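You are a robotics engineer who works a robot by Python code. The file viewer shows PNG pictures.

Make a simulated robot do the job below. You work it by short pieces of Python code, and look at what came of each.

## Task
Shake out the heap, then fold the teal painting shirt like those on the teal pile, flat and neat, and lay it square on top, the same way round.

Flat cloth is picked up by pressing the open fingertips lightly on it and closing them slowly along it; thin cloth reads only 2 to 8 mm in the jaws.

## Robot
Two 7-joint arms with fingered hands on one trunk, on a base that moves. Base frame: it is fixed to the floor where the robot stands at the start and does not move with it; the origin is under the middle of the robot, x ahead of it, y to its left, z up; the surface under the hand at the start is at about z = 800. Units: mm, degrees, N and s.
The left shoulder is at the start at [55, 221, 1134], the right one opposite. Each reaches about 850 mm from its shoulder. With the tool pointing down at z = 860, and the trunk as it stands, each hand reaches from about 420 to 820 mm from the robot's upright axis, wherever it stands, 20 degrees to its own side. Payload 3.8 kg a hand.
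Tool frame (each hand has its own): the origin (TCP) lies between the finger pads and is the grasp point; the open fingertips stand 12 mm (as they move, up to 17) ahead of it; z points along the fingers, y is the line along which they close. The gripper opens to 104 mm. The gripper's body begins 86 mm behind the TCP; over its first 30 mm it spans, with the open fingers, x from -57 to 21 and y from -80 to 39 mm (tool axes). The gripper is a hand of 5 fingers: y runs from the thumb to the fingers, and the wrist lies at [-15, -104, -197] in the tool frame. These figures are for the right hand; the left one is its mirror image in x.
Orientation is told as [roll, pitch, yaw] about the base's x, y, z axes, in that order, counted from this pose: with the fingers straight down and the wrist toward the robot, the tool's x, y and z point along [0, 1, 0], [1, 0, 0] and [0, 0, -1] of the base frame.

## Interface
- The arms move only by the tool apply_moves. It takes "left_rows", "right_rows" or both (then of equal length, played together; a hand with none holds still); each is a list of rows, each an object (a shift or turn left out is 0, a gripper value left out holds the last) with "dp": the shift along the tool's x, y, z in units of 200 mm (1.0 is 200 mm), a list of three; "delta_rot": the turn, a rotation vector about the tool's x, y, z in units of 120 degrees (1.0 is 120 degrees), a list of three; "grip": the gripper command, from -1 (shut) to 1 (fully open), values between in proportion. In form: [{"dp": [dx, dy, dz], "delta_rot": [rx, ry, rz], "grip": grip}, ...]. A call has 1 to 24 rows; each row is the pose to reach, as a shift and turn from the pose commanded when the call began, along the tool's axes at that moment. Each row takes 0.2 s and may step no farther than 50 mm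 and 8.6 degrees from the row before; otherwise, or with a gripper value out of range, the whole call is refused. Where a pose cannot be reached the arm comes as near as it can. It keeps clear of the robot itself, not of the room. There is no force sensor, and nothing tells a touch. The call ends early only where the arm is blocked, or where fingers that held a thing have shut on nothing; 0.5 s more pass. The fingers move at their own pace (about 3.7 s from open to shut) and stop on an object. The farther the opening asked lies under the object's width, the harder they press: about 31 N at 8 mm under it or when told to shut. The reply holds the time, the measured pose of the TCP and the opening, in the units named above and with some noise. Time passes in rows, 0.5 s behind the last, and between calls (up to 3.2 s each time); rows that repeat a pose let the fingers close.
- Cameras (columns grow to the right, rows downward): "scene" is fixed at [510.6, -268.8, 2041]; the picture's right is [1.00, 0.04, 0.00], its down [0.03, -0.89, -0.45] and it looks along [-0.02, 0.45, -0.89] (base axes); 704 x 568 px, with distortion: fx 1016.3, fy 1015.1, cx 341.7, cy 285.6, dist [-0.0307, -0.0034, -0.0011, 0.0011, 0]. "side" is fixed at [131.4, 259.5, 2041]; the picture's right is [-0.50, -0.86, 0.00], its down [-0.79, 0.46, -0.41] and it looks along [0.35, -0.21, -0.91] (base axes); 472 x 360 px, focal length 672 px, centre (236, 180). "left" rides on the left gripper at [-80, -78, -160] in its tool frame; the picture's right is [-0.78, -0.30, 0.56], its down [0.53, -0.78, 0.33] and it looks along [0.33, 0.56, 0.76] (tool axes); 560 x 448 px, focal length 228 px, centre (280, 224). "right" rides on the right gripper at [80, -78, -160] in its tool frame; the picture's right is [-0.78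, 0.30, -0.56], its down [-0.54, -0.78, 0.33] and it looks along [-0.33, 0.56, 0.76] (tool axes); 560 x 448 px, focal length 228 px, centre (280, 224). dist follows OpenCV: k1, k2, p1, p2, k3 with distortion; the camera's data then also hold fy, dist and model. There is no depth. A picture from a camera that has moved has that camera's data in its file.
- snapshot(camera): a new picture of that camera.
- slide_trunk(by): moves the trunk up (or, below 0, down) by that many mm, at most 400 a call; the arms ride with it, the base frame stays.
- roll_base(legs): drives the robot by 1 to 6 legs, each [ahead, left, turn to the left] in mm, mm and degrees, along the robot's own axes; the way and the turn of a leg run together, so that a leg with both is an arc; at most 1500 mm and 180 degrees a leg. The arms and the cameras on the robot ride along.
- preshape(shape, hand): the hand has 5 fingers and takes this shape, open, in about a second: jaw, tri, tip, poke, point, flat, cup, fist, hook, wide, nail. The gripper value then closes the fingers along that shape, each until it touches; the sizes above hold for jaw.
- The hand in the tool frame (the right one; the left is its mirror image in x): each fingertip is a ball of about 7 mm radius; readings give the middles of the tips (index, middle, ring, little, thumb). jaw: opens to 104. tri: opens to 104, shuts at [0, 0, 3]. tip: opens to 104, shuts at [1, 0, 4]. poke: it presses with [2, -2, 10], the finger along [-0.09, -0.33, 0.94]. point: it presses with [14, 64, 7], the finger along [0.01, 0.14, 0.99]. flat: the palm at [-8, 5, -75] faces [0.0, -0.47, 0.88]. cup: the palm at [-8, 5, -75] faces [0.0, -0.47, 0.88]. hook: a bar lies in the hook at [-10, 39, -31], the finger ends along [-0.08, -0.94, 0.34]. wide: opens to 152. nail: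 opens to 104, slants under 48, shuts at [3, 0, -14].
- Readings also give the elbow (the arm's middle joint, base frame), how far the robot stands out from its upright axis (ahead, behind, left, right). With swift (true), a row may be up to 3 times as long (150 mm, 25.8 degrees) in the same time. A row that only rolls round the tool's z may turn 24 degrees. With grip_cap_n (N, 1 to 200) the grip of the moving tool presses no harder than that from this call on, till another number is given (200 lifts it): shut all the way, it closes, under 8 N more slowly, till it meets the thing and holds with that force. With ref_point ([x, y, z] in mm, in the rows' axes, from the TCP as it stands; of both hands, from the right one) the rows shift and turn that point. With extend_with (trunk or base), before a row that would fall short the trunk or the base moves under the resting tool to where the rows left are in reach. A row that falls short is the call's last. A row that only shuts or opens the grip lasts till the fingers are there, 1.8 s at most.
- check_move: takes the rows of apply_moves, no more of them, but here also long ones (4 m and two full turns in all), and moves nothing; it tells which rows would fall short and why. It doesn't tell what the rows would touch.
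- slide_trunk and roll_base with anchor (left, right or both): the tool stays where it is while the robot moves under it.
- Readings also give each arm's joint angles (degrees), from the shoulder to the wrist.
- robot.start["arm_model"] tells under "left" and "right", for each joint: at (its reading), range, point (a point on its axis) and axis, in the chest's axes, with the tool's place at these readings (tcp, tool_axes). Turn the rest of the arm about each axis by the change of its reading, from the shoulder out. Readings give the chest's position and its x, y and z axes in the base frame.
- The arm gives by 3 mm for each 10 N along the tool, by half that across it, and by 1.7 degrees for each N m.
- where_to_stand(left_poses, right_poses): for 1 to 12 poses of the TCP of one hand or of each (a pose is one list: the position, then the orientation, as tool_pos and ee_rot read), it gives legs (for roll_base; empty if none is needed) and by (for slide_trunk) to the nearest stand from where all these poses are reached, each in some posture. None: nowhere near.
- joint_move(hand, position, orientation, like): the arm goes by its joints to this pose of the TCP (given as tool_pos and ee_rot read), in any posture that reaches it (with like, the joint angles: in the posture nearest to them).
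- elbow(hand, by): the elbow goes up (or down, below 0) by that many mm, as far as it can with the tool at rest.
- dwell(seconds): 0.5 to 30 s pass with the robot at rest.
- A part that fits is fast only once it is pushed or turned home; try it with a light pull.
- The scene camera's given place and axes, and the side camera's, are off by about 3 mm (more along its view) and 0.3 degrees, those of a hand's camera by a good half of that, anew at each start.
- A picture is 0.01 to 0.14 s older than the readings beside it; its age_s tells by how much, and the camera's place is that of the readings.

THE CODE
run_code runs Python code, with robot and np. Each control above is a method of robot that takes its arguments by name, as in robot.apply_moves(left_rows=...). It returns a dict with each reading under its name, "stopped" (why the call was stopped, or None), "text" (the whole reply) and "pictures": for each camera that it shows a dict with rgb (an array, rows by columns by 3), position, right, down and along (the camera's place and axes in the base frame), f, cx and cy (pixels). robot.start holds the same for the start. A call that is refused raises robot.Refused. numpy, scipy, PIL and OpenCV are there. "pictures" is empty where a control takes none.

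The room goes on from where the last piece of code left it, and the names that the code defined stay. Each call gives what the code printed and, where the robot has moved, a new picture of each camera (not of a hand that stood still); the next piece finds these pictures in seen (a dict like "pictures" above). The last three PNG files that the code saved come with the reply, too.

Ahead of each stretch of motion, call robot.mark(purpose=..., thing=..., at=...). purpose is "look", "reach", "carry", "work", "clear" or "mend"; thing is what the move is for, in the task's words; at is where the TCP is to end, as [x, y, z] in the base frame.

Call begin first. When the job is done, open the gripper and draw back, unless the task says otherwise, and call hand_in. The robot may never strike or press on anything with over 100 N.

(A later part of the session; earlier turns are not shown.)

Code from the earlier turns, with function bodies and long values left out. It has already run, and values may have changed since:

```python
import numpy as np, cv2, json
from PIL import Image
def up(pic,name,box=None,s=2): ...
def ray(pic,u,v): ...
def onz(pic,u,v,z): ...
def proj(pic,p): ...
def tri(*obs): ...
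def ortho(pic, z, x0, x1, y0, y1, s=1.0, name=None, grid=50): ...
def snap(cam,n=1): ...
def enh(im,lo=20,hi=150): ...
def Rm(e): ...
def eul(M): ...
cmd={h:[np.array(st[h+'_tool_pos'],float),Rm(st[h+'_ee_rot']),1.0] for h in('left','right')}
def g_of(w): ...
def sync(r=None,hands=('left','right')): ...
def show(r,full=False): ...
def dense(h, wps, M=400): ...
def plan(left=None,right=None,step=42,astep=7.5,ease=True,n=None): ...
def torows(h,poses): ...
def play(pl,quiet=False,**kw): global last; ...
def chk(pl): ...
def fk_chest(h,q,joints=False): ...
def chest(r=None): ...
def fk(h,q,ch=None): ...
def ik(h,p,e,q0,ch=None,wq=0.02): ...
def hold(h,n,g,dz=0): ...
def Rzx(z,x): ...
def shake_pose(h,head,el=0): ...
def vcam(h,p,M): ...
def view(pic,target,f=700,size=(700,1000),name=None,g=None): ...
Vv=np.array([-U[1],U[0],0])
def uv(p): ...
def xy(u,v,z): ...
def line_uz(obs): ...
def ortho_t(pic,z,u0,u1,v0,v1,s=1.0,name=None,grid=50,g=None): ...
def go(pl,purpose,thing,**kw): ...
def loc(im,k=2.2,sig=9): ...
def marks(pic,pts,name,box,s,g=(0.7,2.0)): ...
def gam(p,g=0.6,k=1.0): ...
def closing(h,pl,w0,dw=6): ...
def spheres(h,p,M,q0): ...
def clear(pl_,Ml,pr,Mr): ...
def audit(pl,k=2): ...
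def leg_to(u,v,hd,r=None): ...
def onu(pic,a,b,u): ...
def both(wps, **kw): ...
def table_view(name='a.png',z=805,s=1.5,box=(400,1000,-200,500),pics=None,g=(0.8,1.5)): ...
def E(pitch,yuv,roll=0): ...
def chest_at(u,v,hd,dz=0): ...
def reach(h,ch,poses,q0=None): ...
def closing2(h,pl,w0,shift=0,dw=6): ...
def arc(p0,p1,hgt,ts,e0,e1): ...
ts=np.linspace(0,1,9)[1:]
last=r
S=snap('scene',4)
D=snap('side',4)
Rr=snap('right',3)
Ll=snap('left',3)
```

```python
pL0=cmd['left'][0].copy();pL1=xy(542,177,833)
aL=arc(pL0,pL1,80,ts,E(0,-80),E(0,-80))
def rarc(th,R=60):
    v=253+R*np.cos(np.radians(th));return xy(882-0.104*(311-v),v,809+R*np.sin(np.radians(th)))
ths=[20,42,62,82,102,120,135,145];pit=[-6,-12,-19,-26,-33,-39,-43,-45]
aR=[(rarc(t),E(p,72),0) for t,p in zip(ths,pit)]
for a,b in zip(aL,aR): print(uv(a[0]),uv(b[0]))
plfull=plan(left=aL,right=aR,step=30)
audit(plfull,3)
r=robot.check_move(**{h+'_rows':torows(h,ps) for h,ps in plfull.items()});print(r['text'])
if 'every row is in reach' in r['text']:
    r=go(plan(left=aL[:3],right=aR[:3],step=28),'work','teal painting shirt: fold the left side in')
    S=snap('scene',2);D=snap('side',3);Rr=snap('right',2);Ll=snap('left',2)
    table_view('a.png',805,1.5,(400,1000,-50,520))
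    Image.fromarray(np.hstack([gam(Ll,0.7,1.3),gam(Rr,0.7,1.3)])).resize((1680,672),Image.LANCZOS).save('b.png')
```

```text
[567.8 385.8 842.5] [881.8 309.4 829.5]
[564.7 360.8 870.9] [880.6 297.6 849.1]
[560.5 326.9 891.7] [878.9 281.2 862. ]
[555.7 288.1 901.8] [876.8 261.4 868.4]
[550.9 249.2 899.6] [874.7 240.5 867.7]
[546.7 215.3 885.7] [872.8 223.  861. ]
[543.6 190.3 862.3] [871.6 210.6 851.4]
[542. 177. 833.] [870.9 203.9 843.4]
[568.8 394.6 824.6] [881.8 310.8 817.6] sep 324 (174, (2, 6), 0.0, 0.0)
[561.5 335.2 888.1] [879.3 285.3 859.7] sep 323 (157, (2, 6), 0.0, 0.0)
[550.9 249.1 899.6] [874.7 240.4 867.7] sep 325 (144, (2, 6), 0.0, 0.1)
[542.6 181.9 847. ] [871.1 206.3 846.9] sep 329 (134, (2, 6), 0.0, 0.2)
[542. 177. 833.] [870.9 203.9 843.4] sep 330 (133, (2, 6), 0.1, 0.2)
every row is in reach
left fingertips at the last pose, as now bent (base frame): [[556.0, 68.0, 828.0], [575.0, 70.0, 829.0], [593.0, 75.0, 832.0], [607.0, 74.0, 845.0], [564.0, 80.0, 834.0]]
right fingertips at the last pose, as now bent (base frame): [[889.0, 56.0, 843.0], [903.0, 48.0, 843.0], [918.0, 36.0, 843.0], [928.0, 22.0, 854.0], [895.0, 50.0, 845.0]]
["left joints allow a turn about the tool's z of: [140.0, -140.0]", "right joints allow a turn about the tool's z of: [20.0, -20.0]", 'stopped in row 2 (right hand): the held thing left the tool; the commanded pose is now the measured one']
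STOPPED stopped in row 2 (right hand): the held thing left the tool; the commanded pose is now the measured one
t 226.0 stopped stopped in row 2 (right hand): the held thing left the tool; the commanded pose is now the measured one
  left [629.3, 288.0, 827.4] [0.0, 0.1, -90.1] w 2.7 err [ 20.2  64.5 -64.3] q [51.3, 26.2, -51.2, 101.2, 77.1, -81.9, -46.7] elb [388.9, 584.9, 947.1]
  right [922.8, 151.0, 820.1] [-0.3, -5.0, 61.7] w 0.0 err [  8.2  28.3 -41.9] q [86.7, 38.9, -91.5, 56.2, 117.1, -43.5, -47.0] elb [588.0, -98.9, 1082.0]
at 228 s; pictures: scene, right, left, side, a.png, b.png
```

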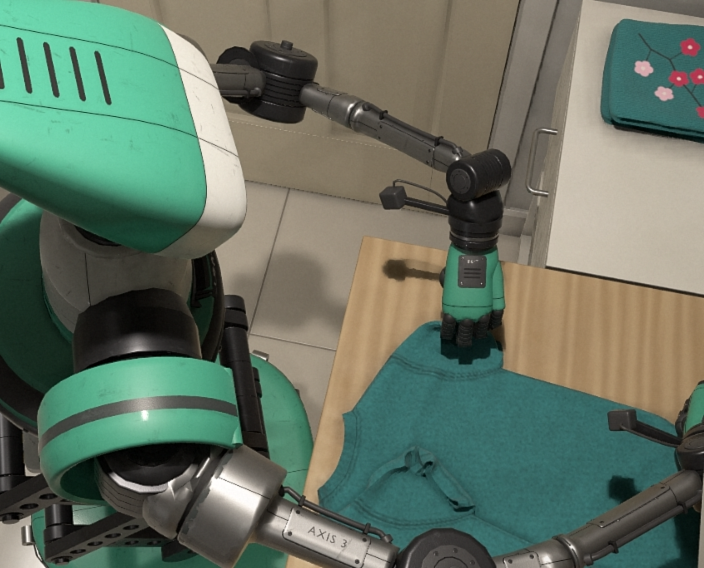

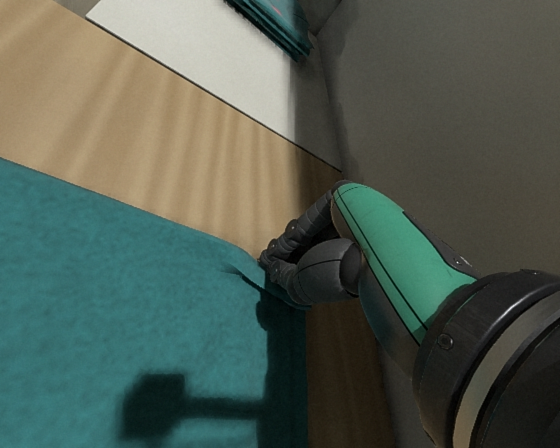

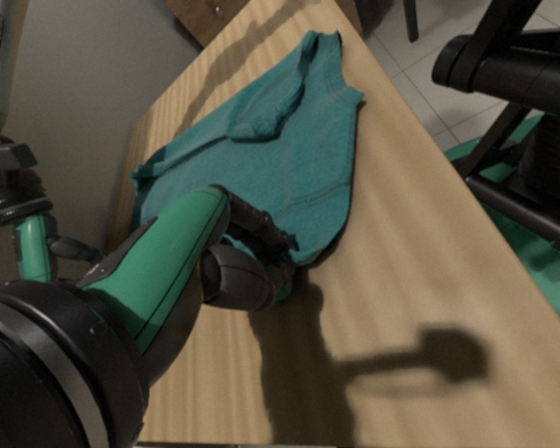

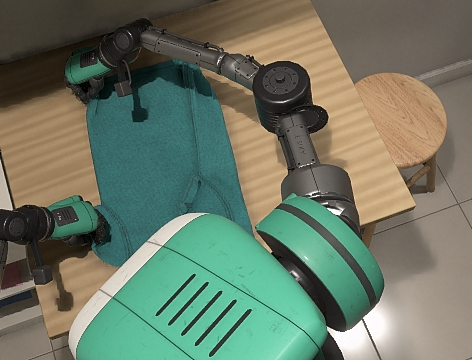

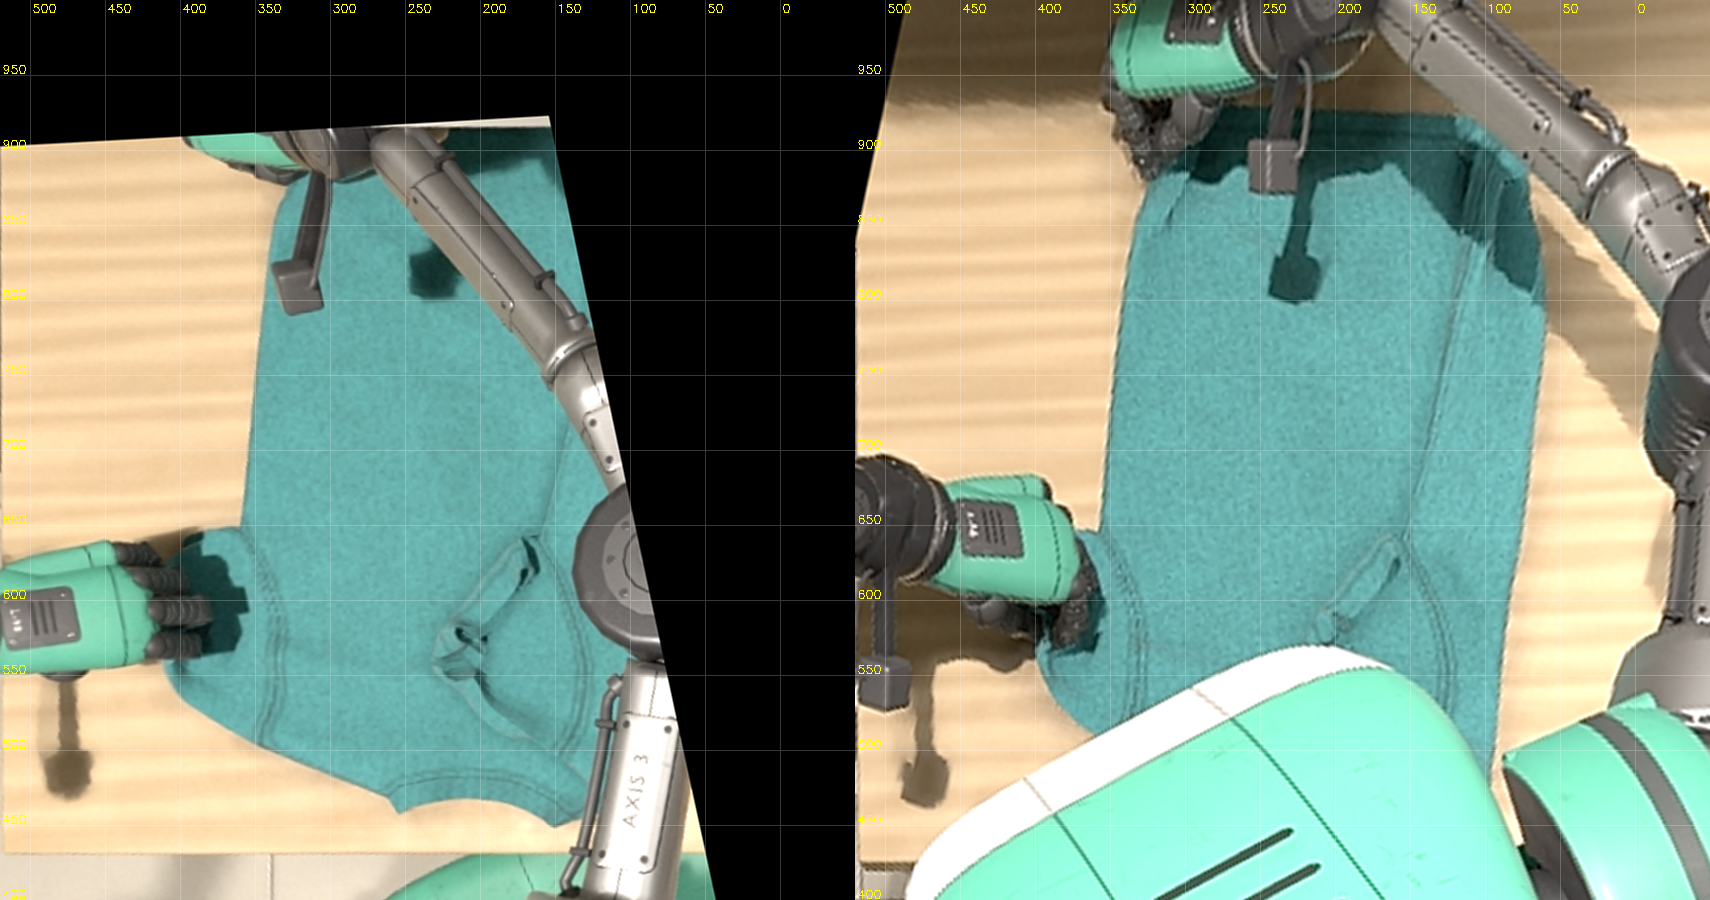

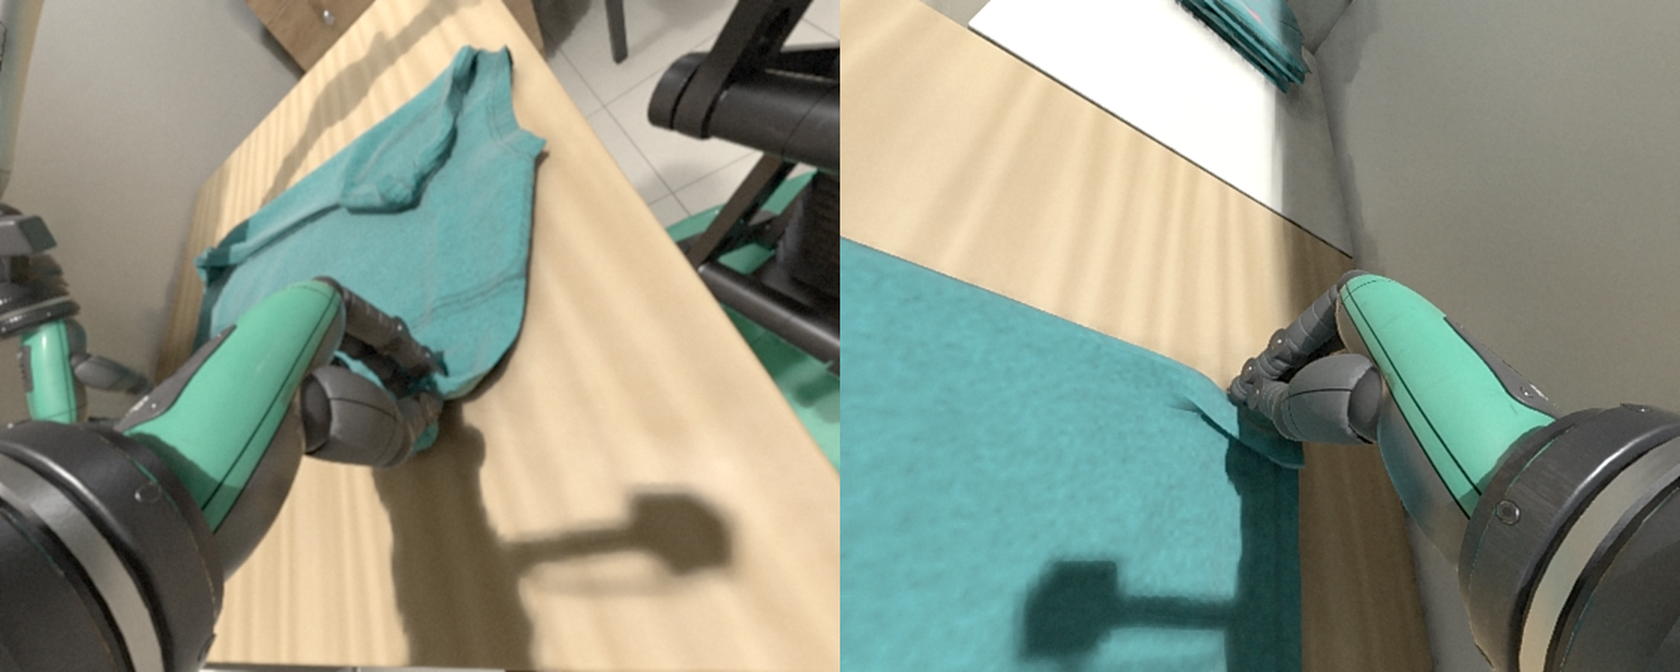

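```python
sync()
pl=plan(left=[(aL[0][0],None,0),(aL[1][0],None,0),(aL[2][0],None,0),(xy(558,308,897),None,0)],
        right=[(xy(880,309,828),E(-5,72),70),(xy(877,305,834),E(-5,72),70),(xy(874,301,838),E(-5,72),70),(xy(872,298,840),E(-5,72),70)],n=10)
r=go(pl,'mend','teal painting shirt: raise the left side edge to grip it anew')
def look(z=805,box=(400,1000,-50,520),s=1.5):
    global S,D,Rr,Ll
    S=snap('scene',2);D=snap('side',3);Rr=snap('right',2);Ll=snap('left',2)
    table_view('a.png',z,s,box)
    Image.fromarray(np.hstack([gam(Ll,0.7,1.3),gam(Rr,0.7,1.3)])).resize((1680,672),Image.LANCZOS).save('b.png')
look()
```

```text
["left joints allow a turn about the tool's z of: [150.0, -100.0]", "right joints allow a turn about the tool's z of: [20.0, -30.0]"]
t 233.8 stopped None
  left [603.5, 205.3, 896.6] [-0.1, 0.2, -90.1] w 1.7 err [ 0.1 -0.1 -0.4] q [57.9, 16.1, -54.3, 106.4, 73.9, -85.9, -30.2] elb [430.1, 542.9, 960.0]
  right [911.6, 140.7, 839.1] [-0.2, -4.9, 61.7] w 69.0 err [ 0.9  0.2 -0.9] q [88.6, 43.7, -91.9, 63.3, 115.0, -43.9, -43.2] elb [579.9, -121.0, 1092.9]
at 234 s; pictures: scene, right, left, side, a.png, b.png
```

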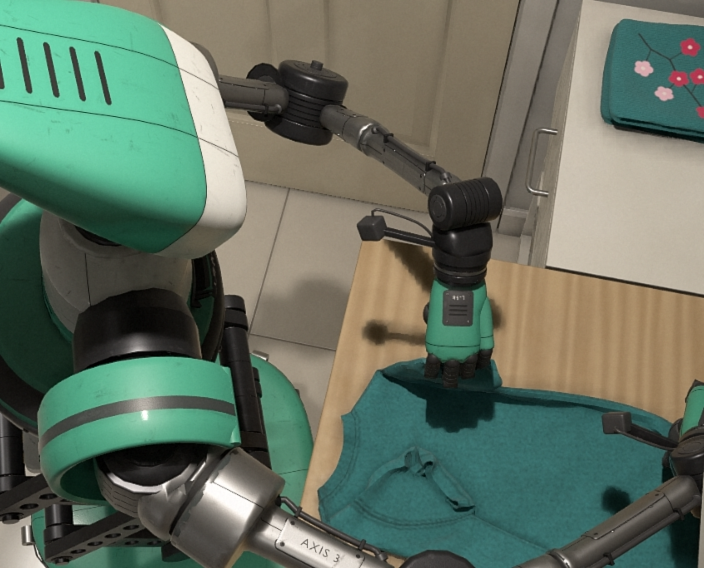

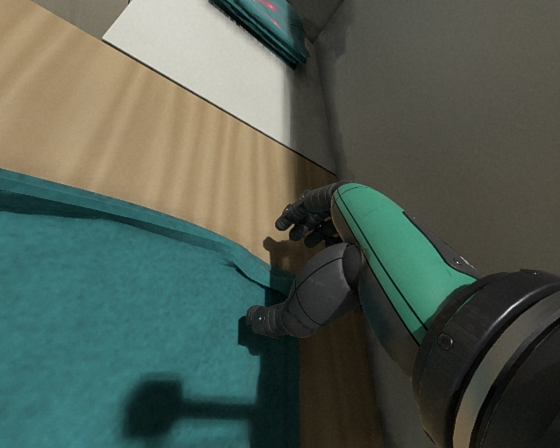

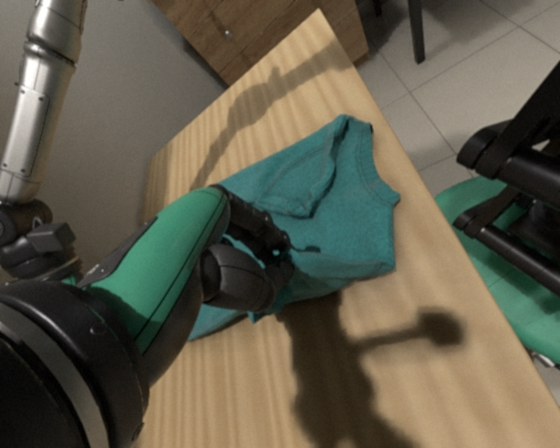

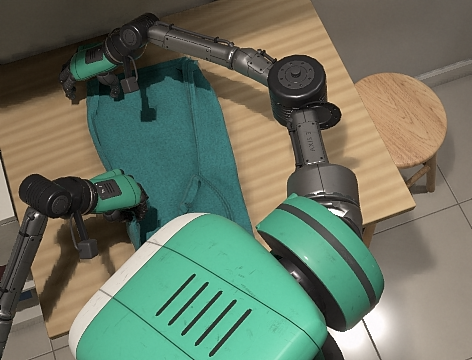

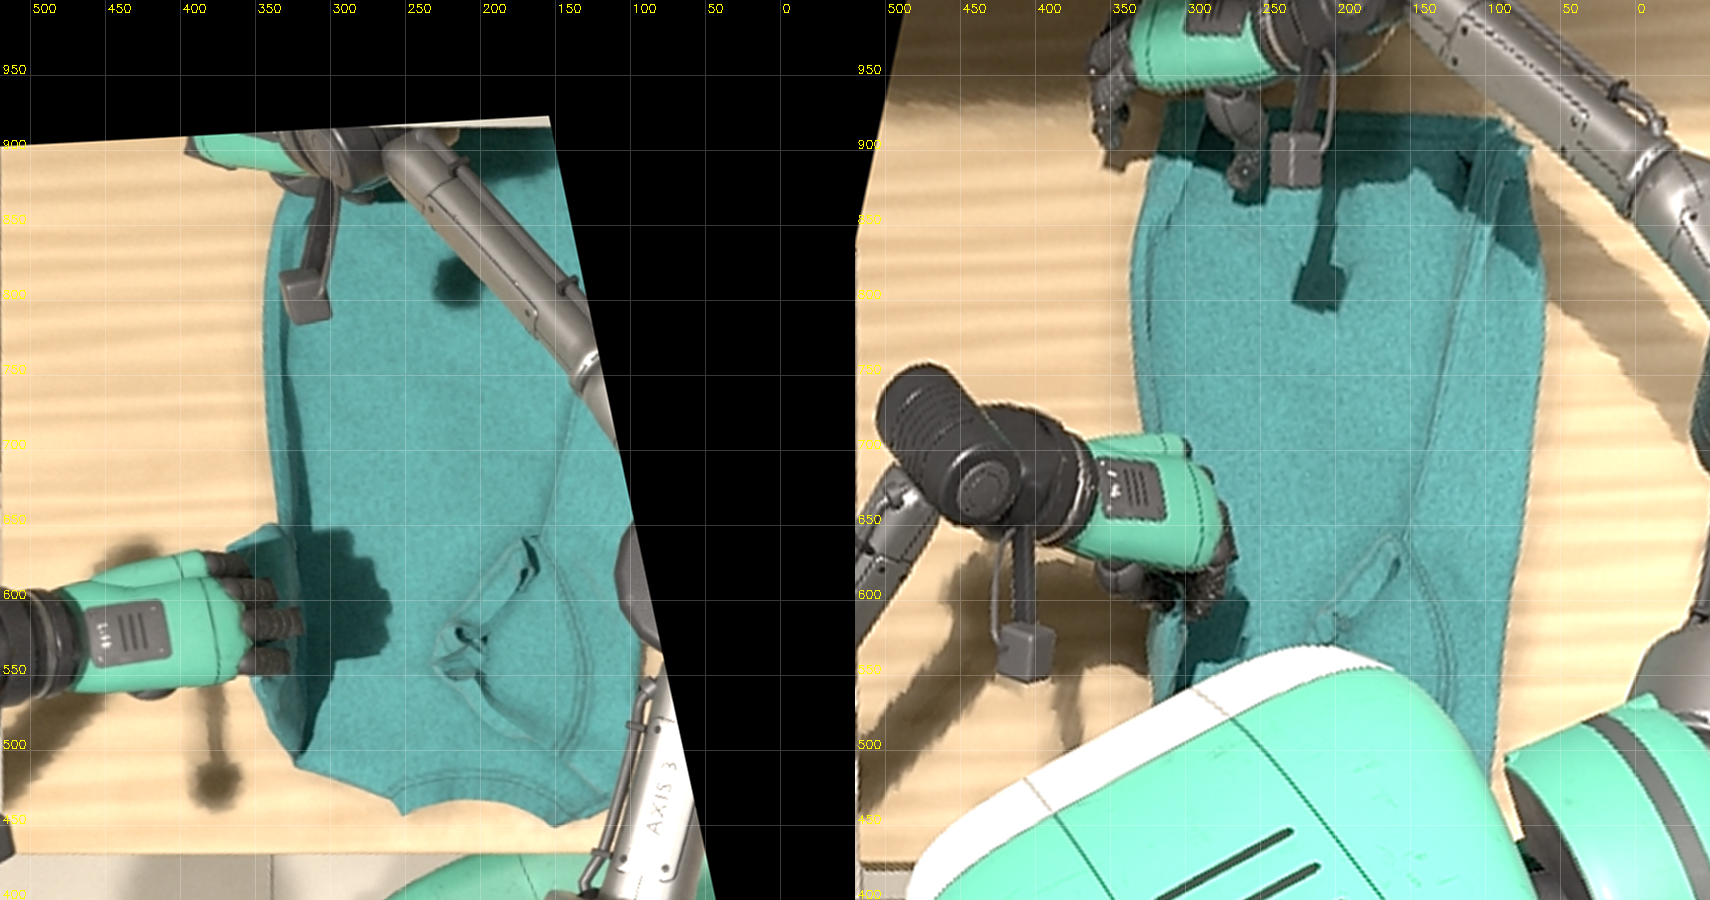

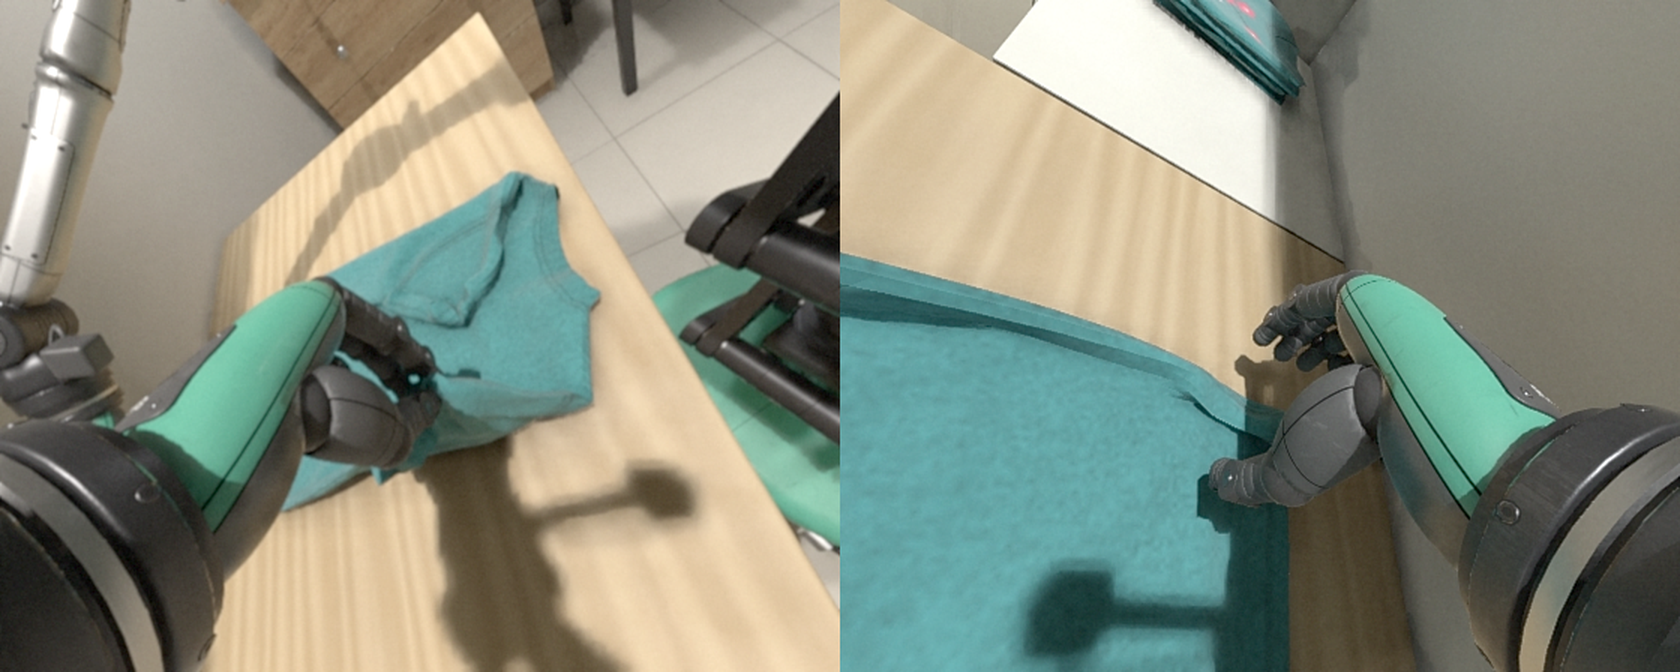

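```python
pl=plan(left=[(xy(555,275,900),None,0),(xy(551,240,893),None,0),(xy(548,218,878),None,0)],step=26)
r=go(pl,'work','teal painting shirt: fold the left side in')
look()
up(gam(Rr,0.6,1.6),'c.png',(120,170,360,370),5)
```

```text
["left joints allow a turn about the tool's z of: [100.0, -100.0]"]
t 235.8 stopped None
  left [578.4, 118.8, 877.9] [-0.1, 0.3, -90.1] w 1.7 err [ 0.7  0.3 -0.1] q [57.7, 5.5, -62.6, 102.8, 65.4, -81.7, -22.8] elb [444.1, 487.8, 952.0]
  right [911.6, 140.8, 839.2] [-0.2, -4.9, 61.7] w 69.0 err [ 0.9  0.3 -0.8] q [88.6, 43.7, -91.9, 63.3, 115.0, -43.9, -43.2] elb [579.9, -121.0, 1092.9]
at 236 s; pictures: scene, left, side, a.png, b.png, c.png
```

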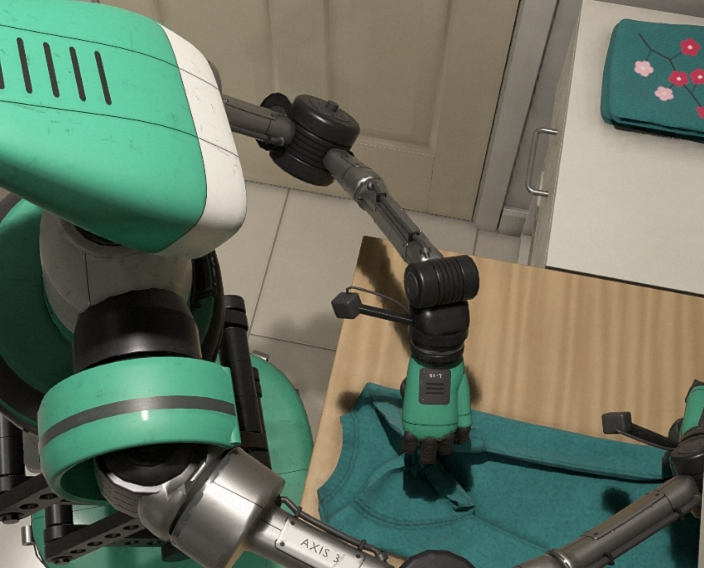

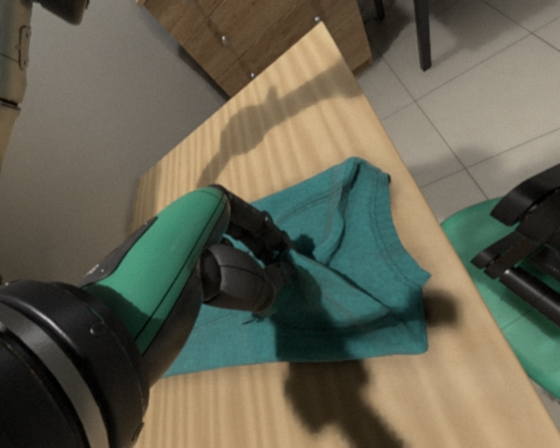

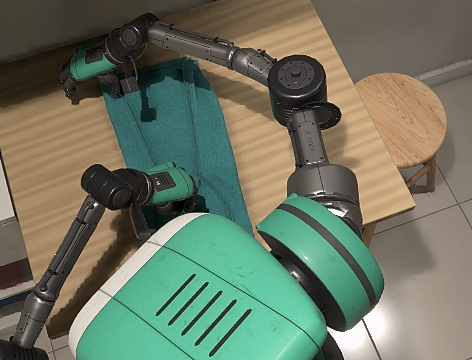

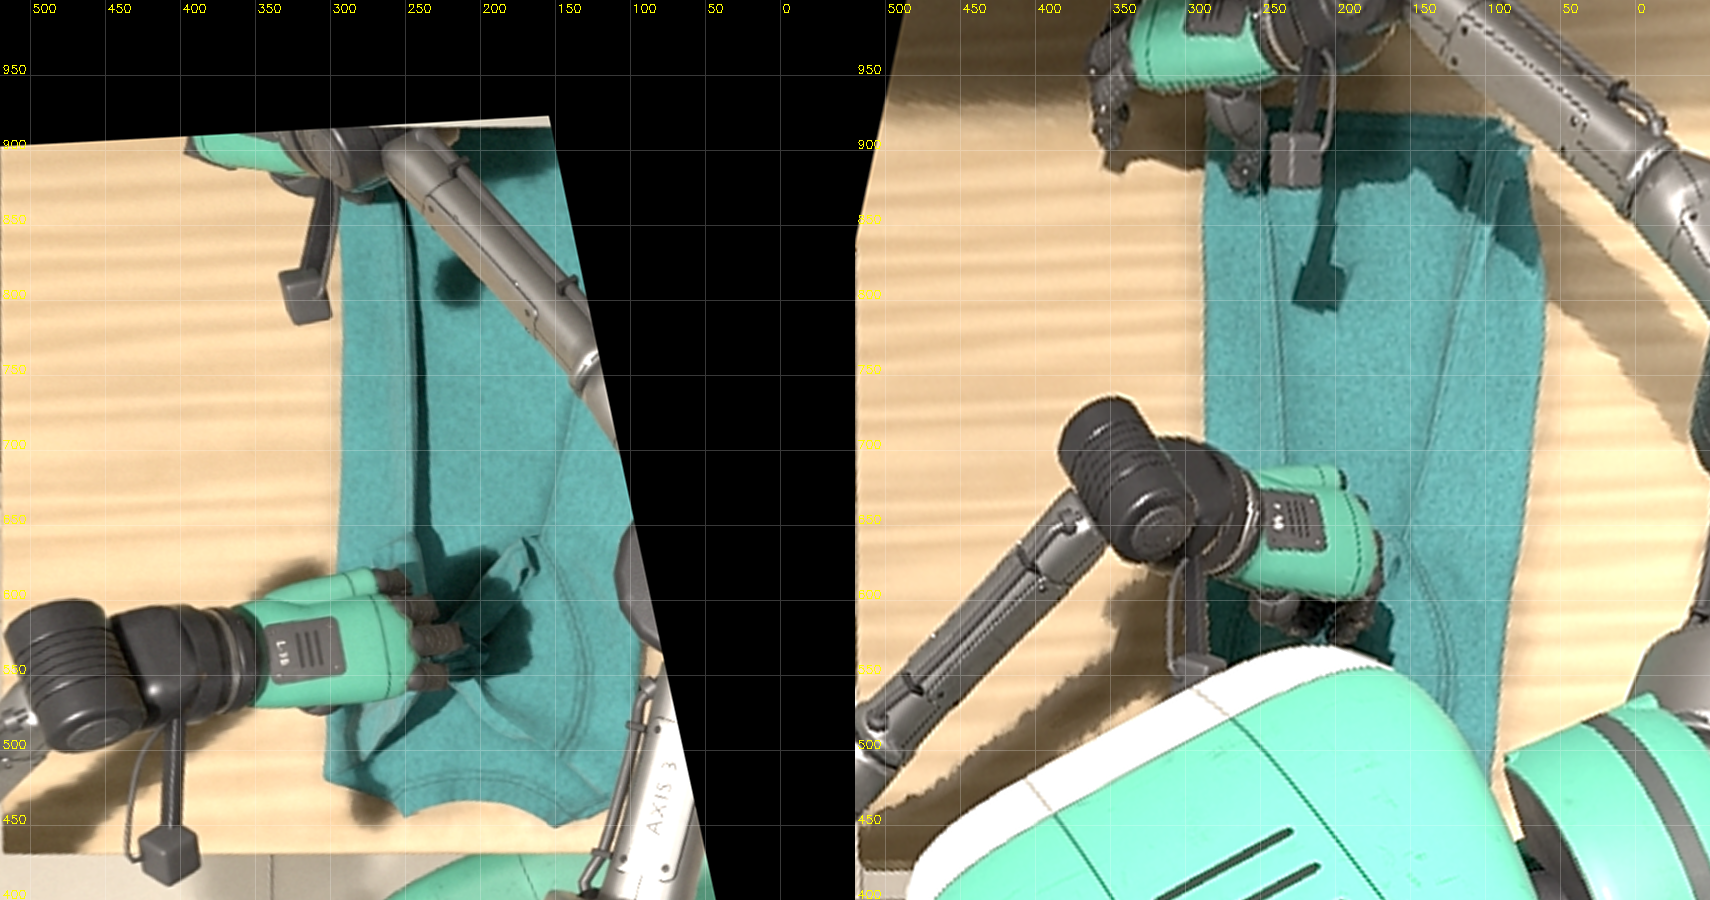

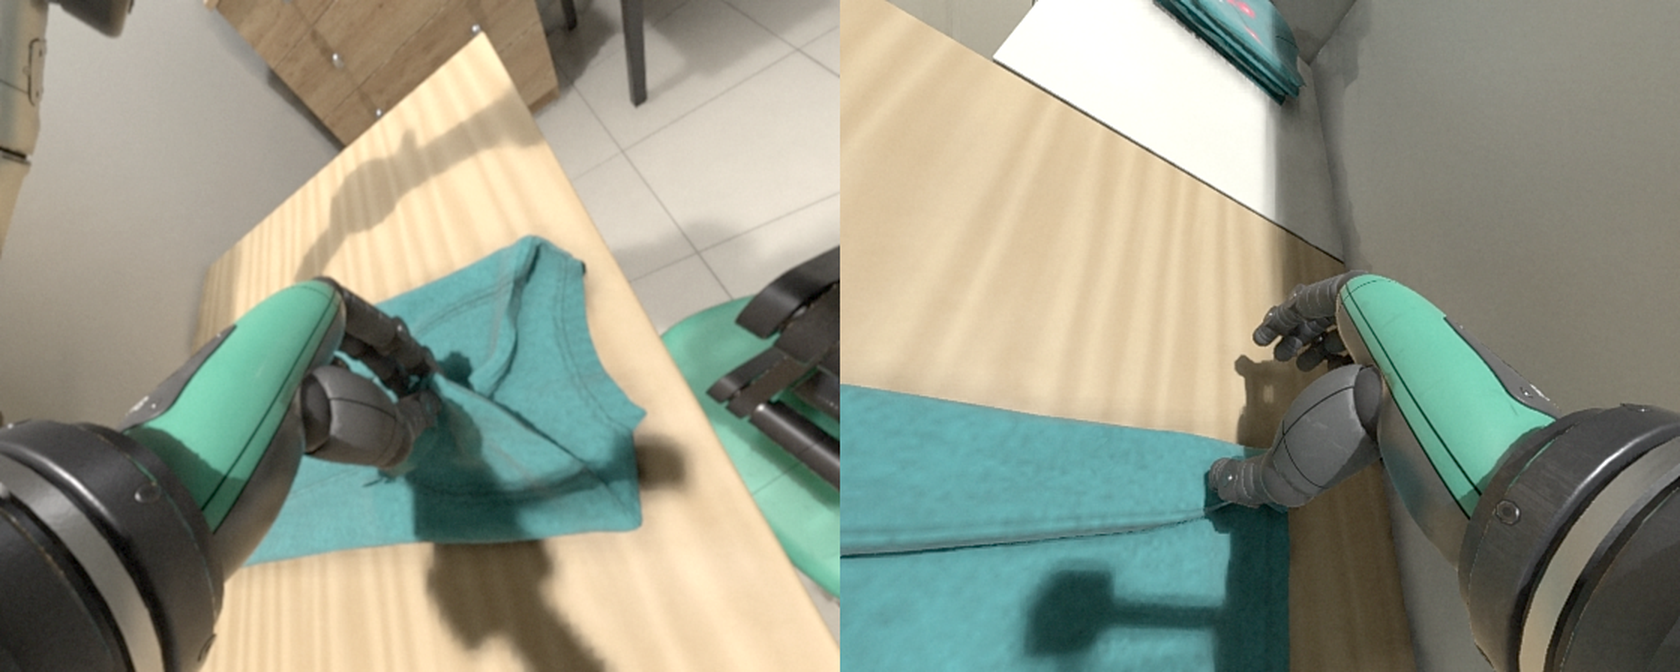

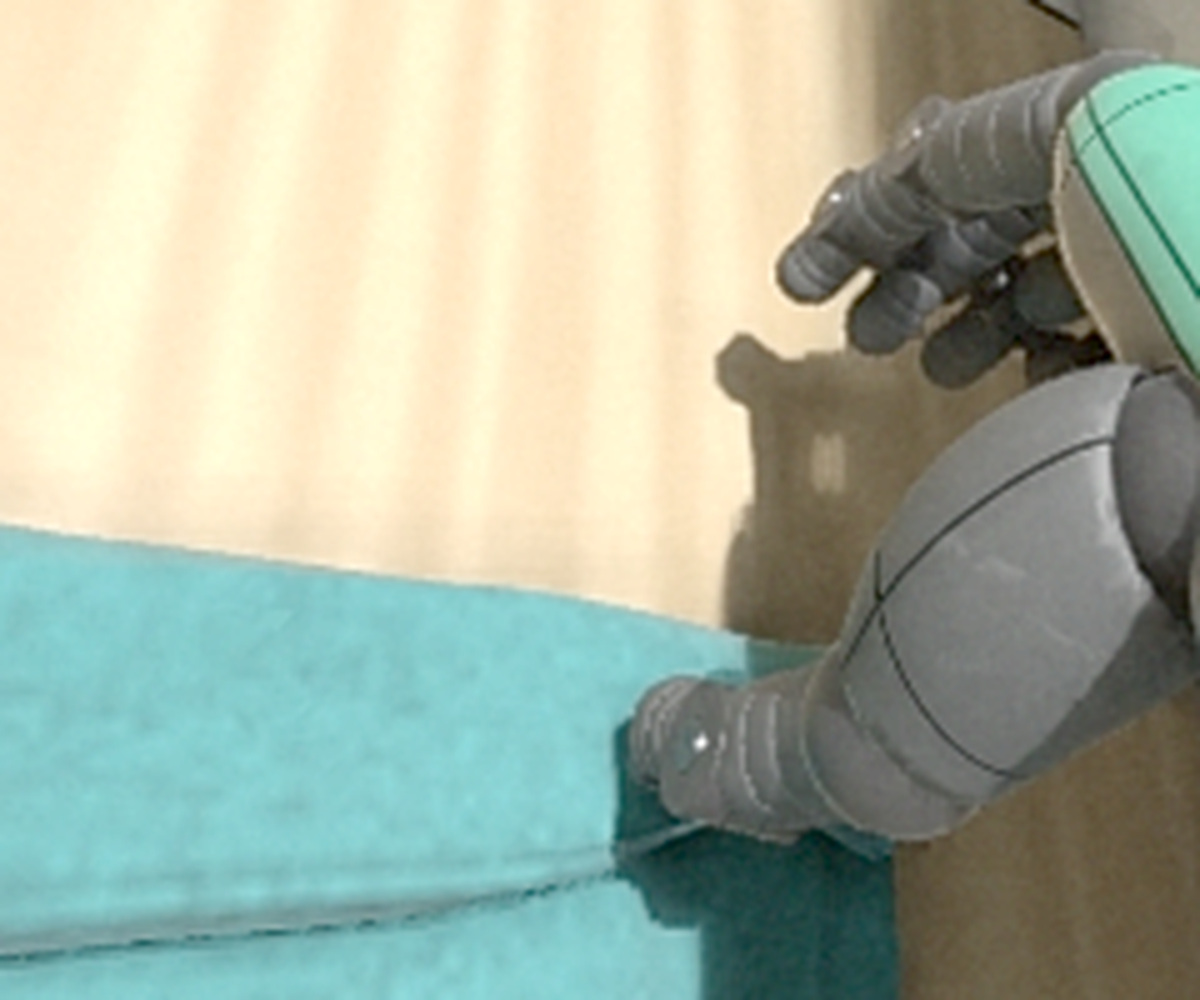

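```python
def tcp_for_thumb(h,pt,e,w):
    M=Rm(e);return pt-M@np.array([0,-(w/2+8),3.])
eR=E(-45,78)
p=tcp_for_thumb('right',xy(775,192,815),eR,40);print(uv(p))
pl=plan(left=[(xy(547.5,214,881),None,0),(xy(547,210,883),None,0),(xy(546.5,206,884),None,0)],
        right=[(xy(850,275,858),E(-18,74),50),(xy(805,228,856),E(-35,77),40),(p,eR,40)])
audit(pl,2)
r=go(pl,'reach','teal painting shirt: edge of the left flap')
if r: 
    look();up(gam(Rr,0.6,1.6),'c.png',(60,150,360,400),4)
```

```text
[778.7 209.3 836.9]
[547.9 216.9 878.9] [867.3 293.1 846.7] sep 330 (122, (3, 6), 0.0, 0.0)
[547.4 213.1 881.5] [841.7 266.  857.9] sep 300 (97, (2, 6), 0.0, 0.1)
[547. 210. 883.] [805.2 228.1 856. ] sep 260 (93, (2, 6), 0.0, 0.2)
[546.5 206.  884. ] [778.7 209.3 836.9] sep 237 (95, (1, 6), 0.0, 0.3)
[546.5 206.  884. ] [778.7 209.3 836.9] sep 237 (95, (1, 6), 0.0, 0.3)
["left joints allow a turn about the tool's z of: [100.0, -90.0]", "right joints allow a turn about the tool's z of: [60.0, -120.0]"]
t 237.9 stopped None
  left [574.3, 107.1, 883.8] [0.0, 0.3, -90.2] w 1.7 err [ 0.1  0.1 -0.2] q [58.3, 3.7, -63.1, 102.4, 64.8, -82.0, -21.3] elb [447.9, 479.0, 955.0]
  right [804.7, 69.7, 837.0] [-0.3, -45.0, 68.2] w 40.5 err [1.4 0.2 0.1] q [29.0, 65.2, -38.7, 84.5, 163.9, -44.4, -107.1] elb [443.1, -231.0, 1012.2]
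at 238 s; pictures: scene, right, left, side, a.png, b.png, c.png
```

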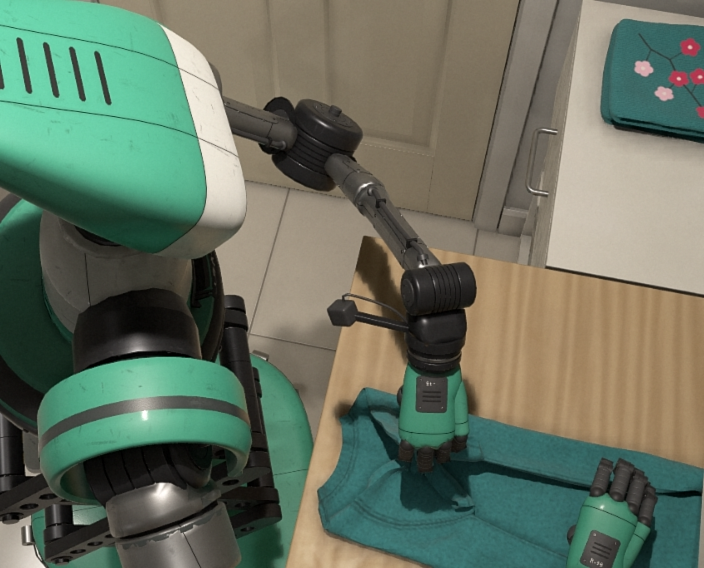

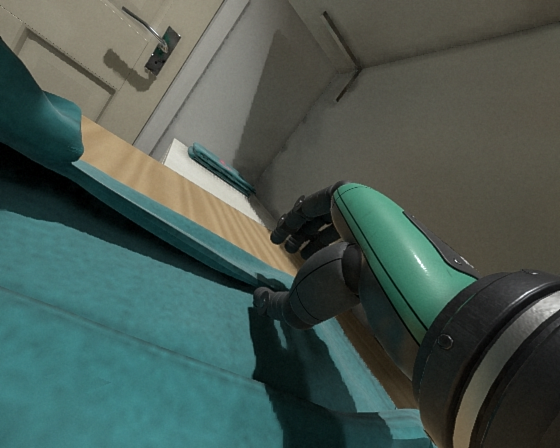

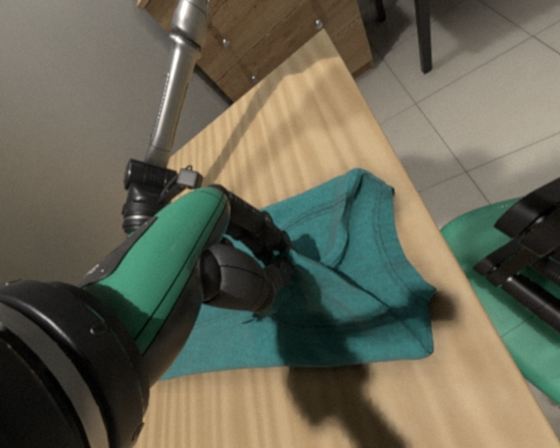

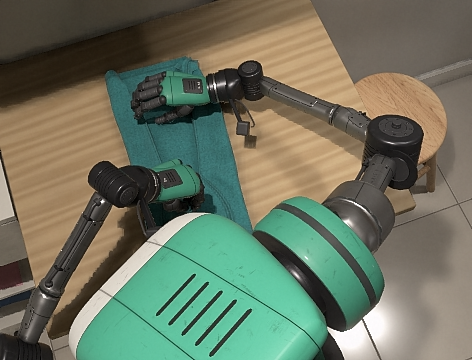

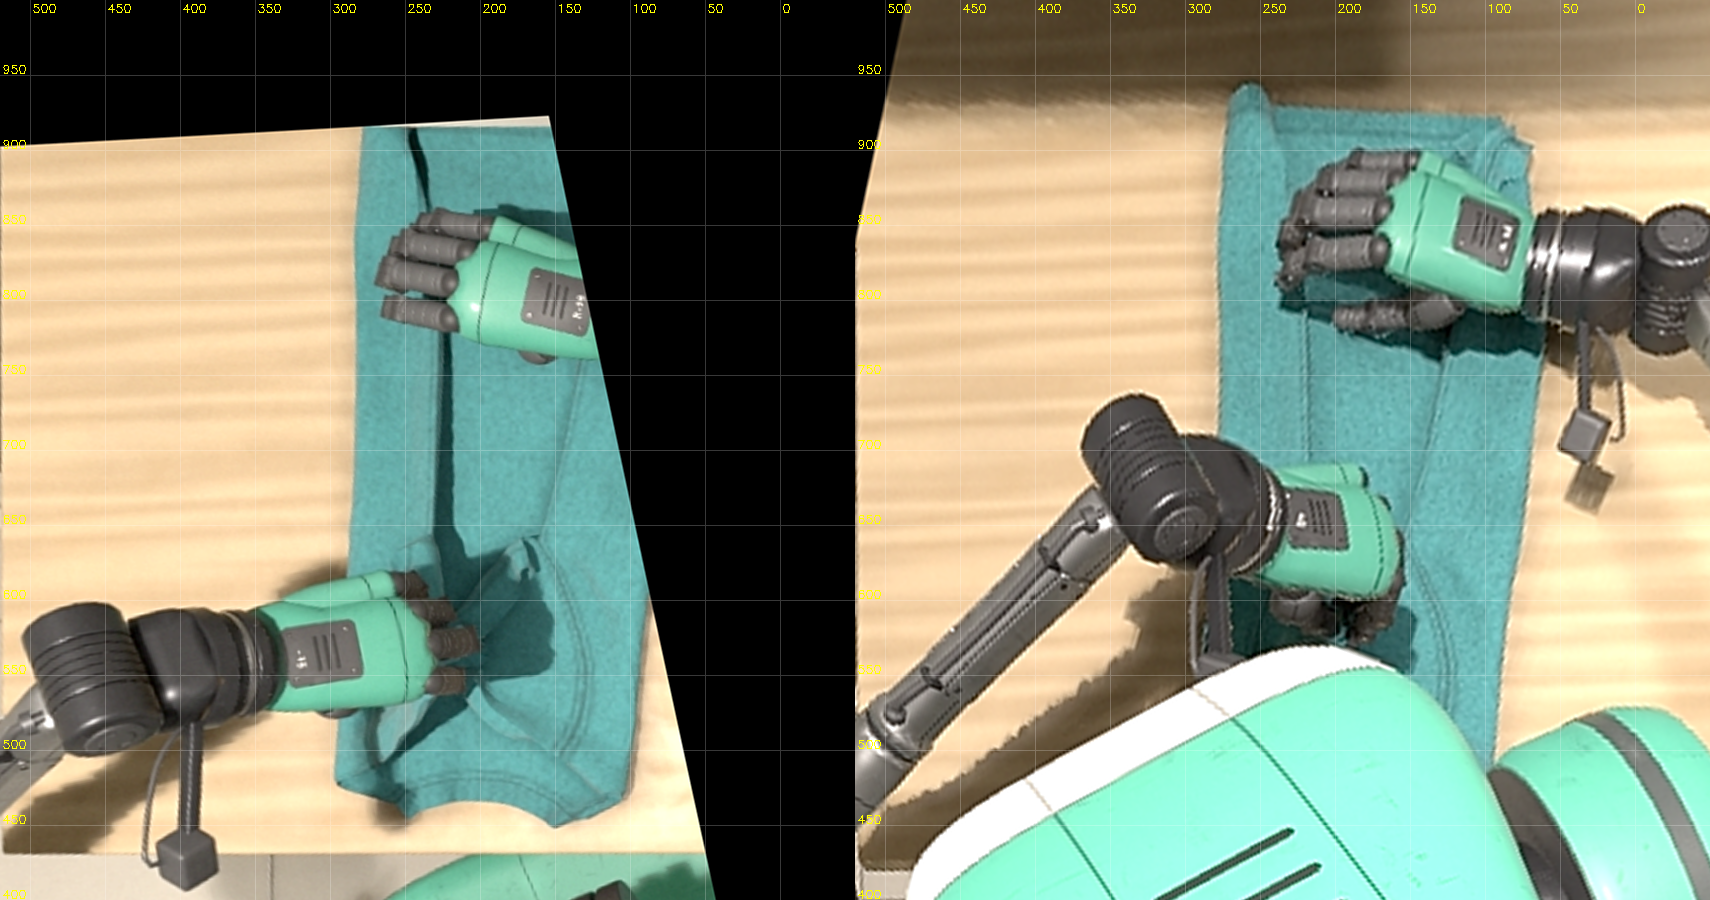

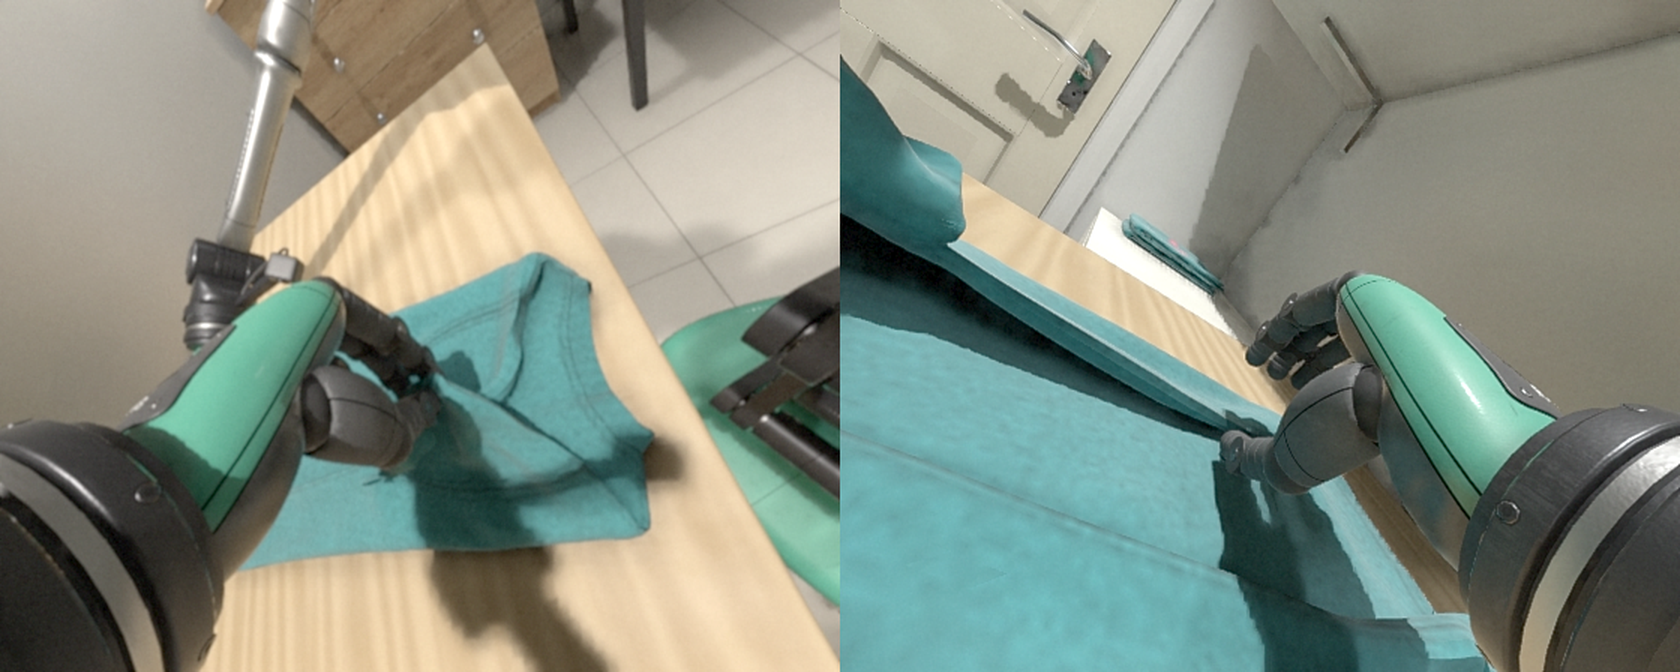

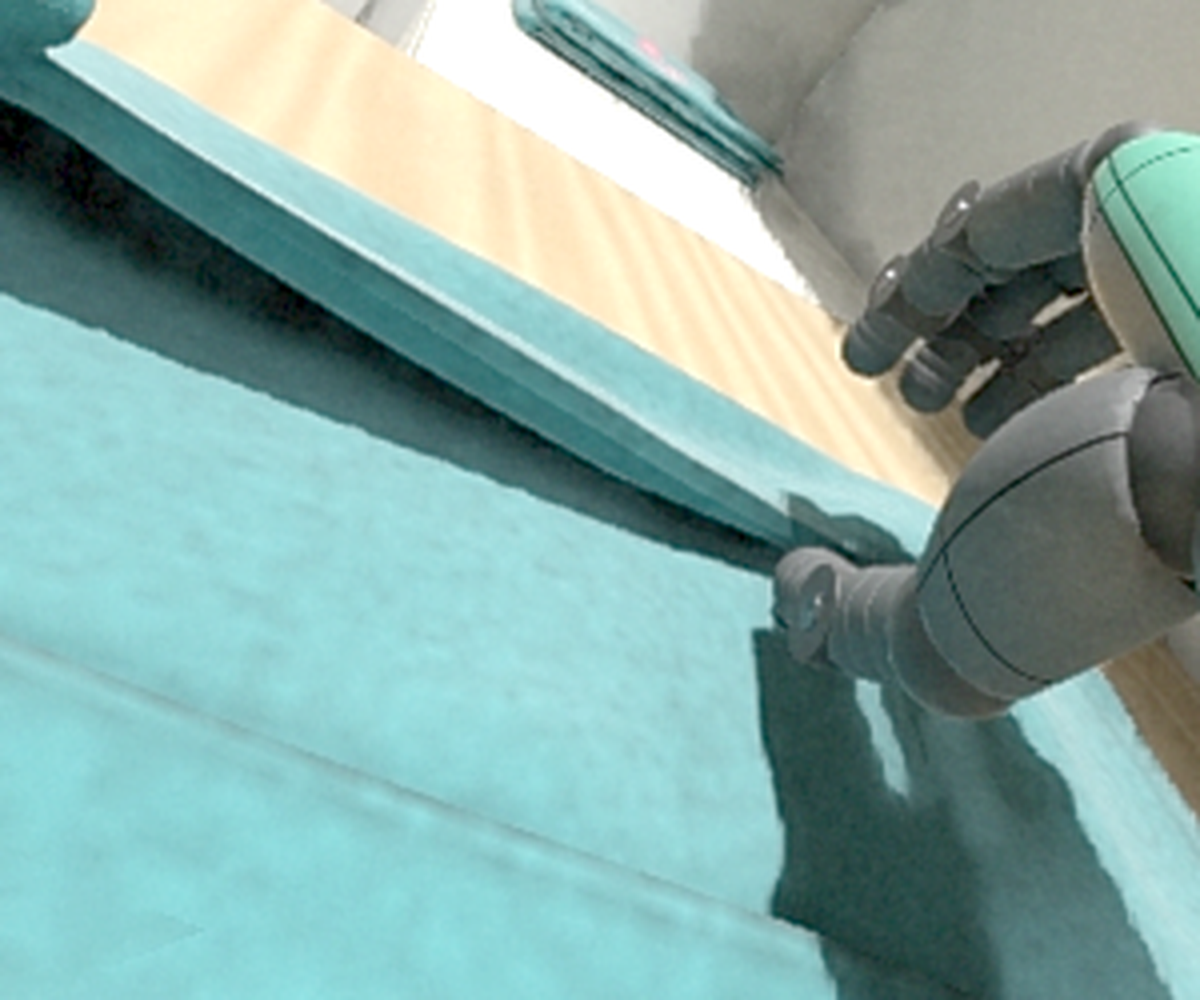

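```python
def onv(pic,a,b,v):
    o,d=ray(pic,a,b);t=(v-o@Vv)/(d@Vv);return uv(o+d*t)
f=lambda x,y:(60+x/4,150+y/4)
print('shadow',[uv(onz(Rr,*f(x,y),802)) for x,y in[(0,295),(300,410),(600,520),(770,575)]])
print('lower',[onv(Rr,*f(x,y),222) for x,y in[(0,100),(300,295),(450,385),(600,465),(770,545)]])
print('upper',[onv(Rr,*f(x,y),222) for x,y in[(50,55),(300,215),(450,305),(600,400),(770,510)]])
print('thumb px',proj(Rr,xy(775,192,815)), 'cam',uv(Rr['position']))
up(gam(D,0.7,1.4),'a.png',(90,40,250,160),7)
up(gam(S,0.7,1.4),'b.png',(520,400,704,568),6)
```

```text
shadow [array([644.9, 210.4, 802. ]), array([684.9, 209.9, 802. ]), array([740.3, 210.8, 802. ]), array([783.7, 214.3, 802. ])]
lower [array([632.3, 222. , 823.2]), array([676.5, 222. , 814.4]), array([704.9, 222. , 810. ]), array([738.3, 222. , 806.7]), array([784.2, 222. , 804.5])]
upper [array([634.4, 222. , 832.5]), array([670.3, 222. , 827.2]), array([697. , 222. , 824.2]), array([730.1, 222. , 819.6]), array([778.2, 222. , 812.5])]
thumb px [260.37344262 297.44885888] cam [667.2  61.4 894.9]
at 238 s; pictures: a.png, b.png
```

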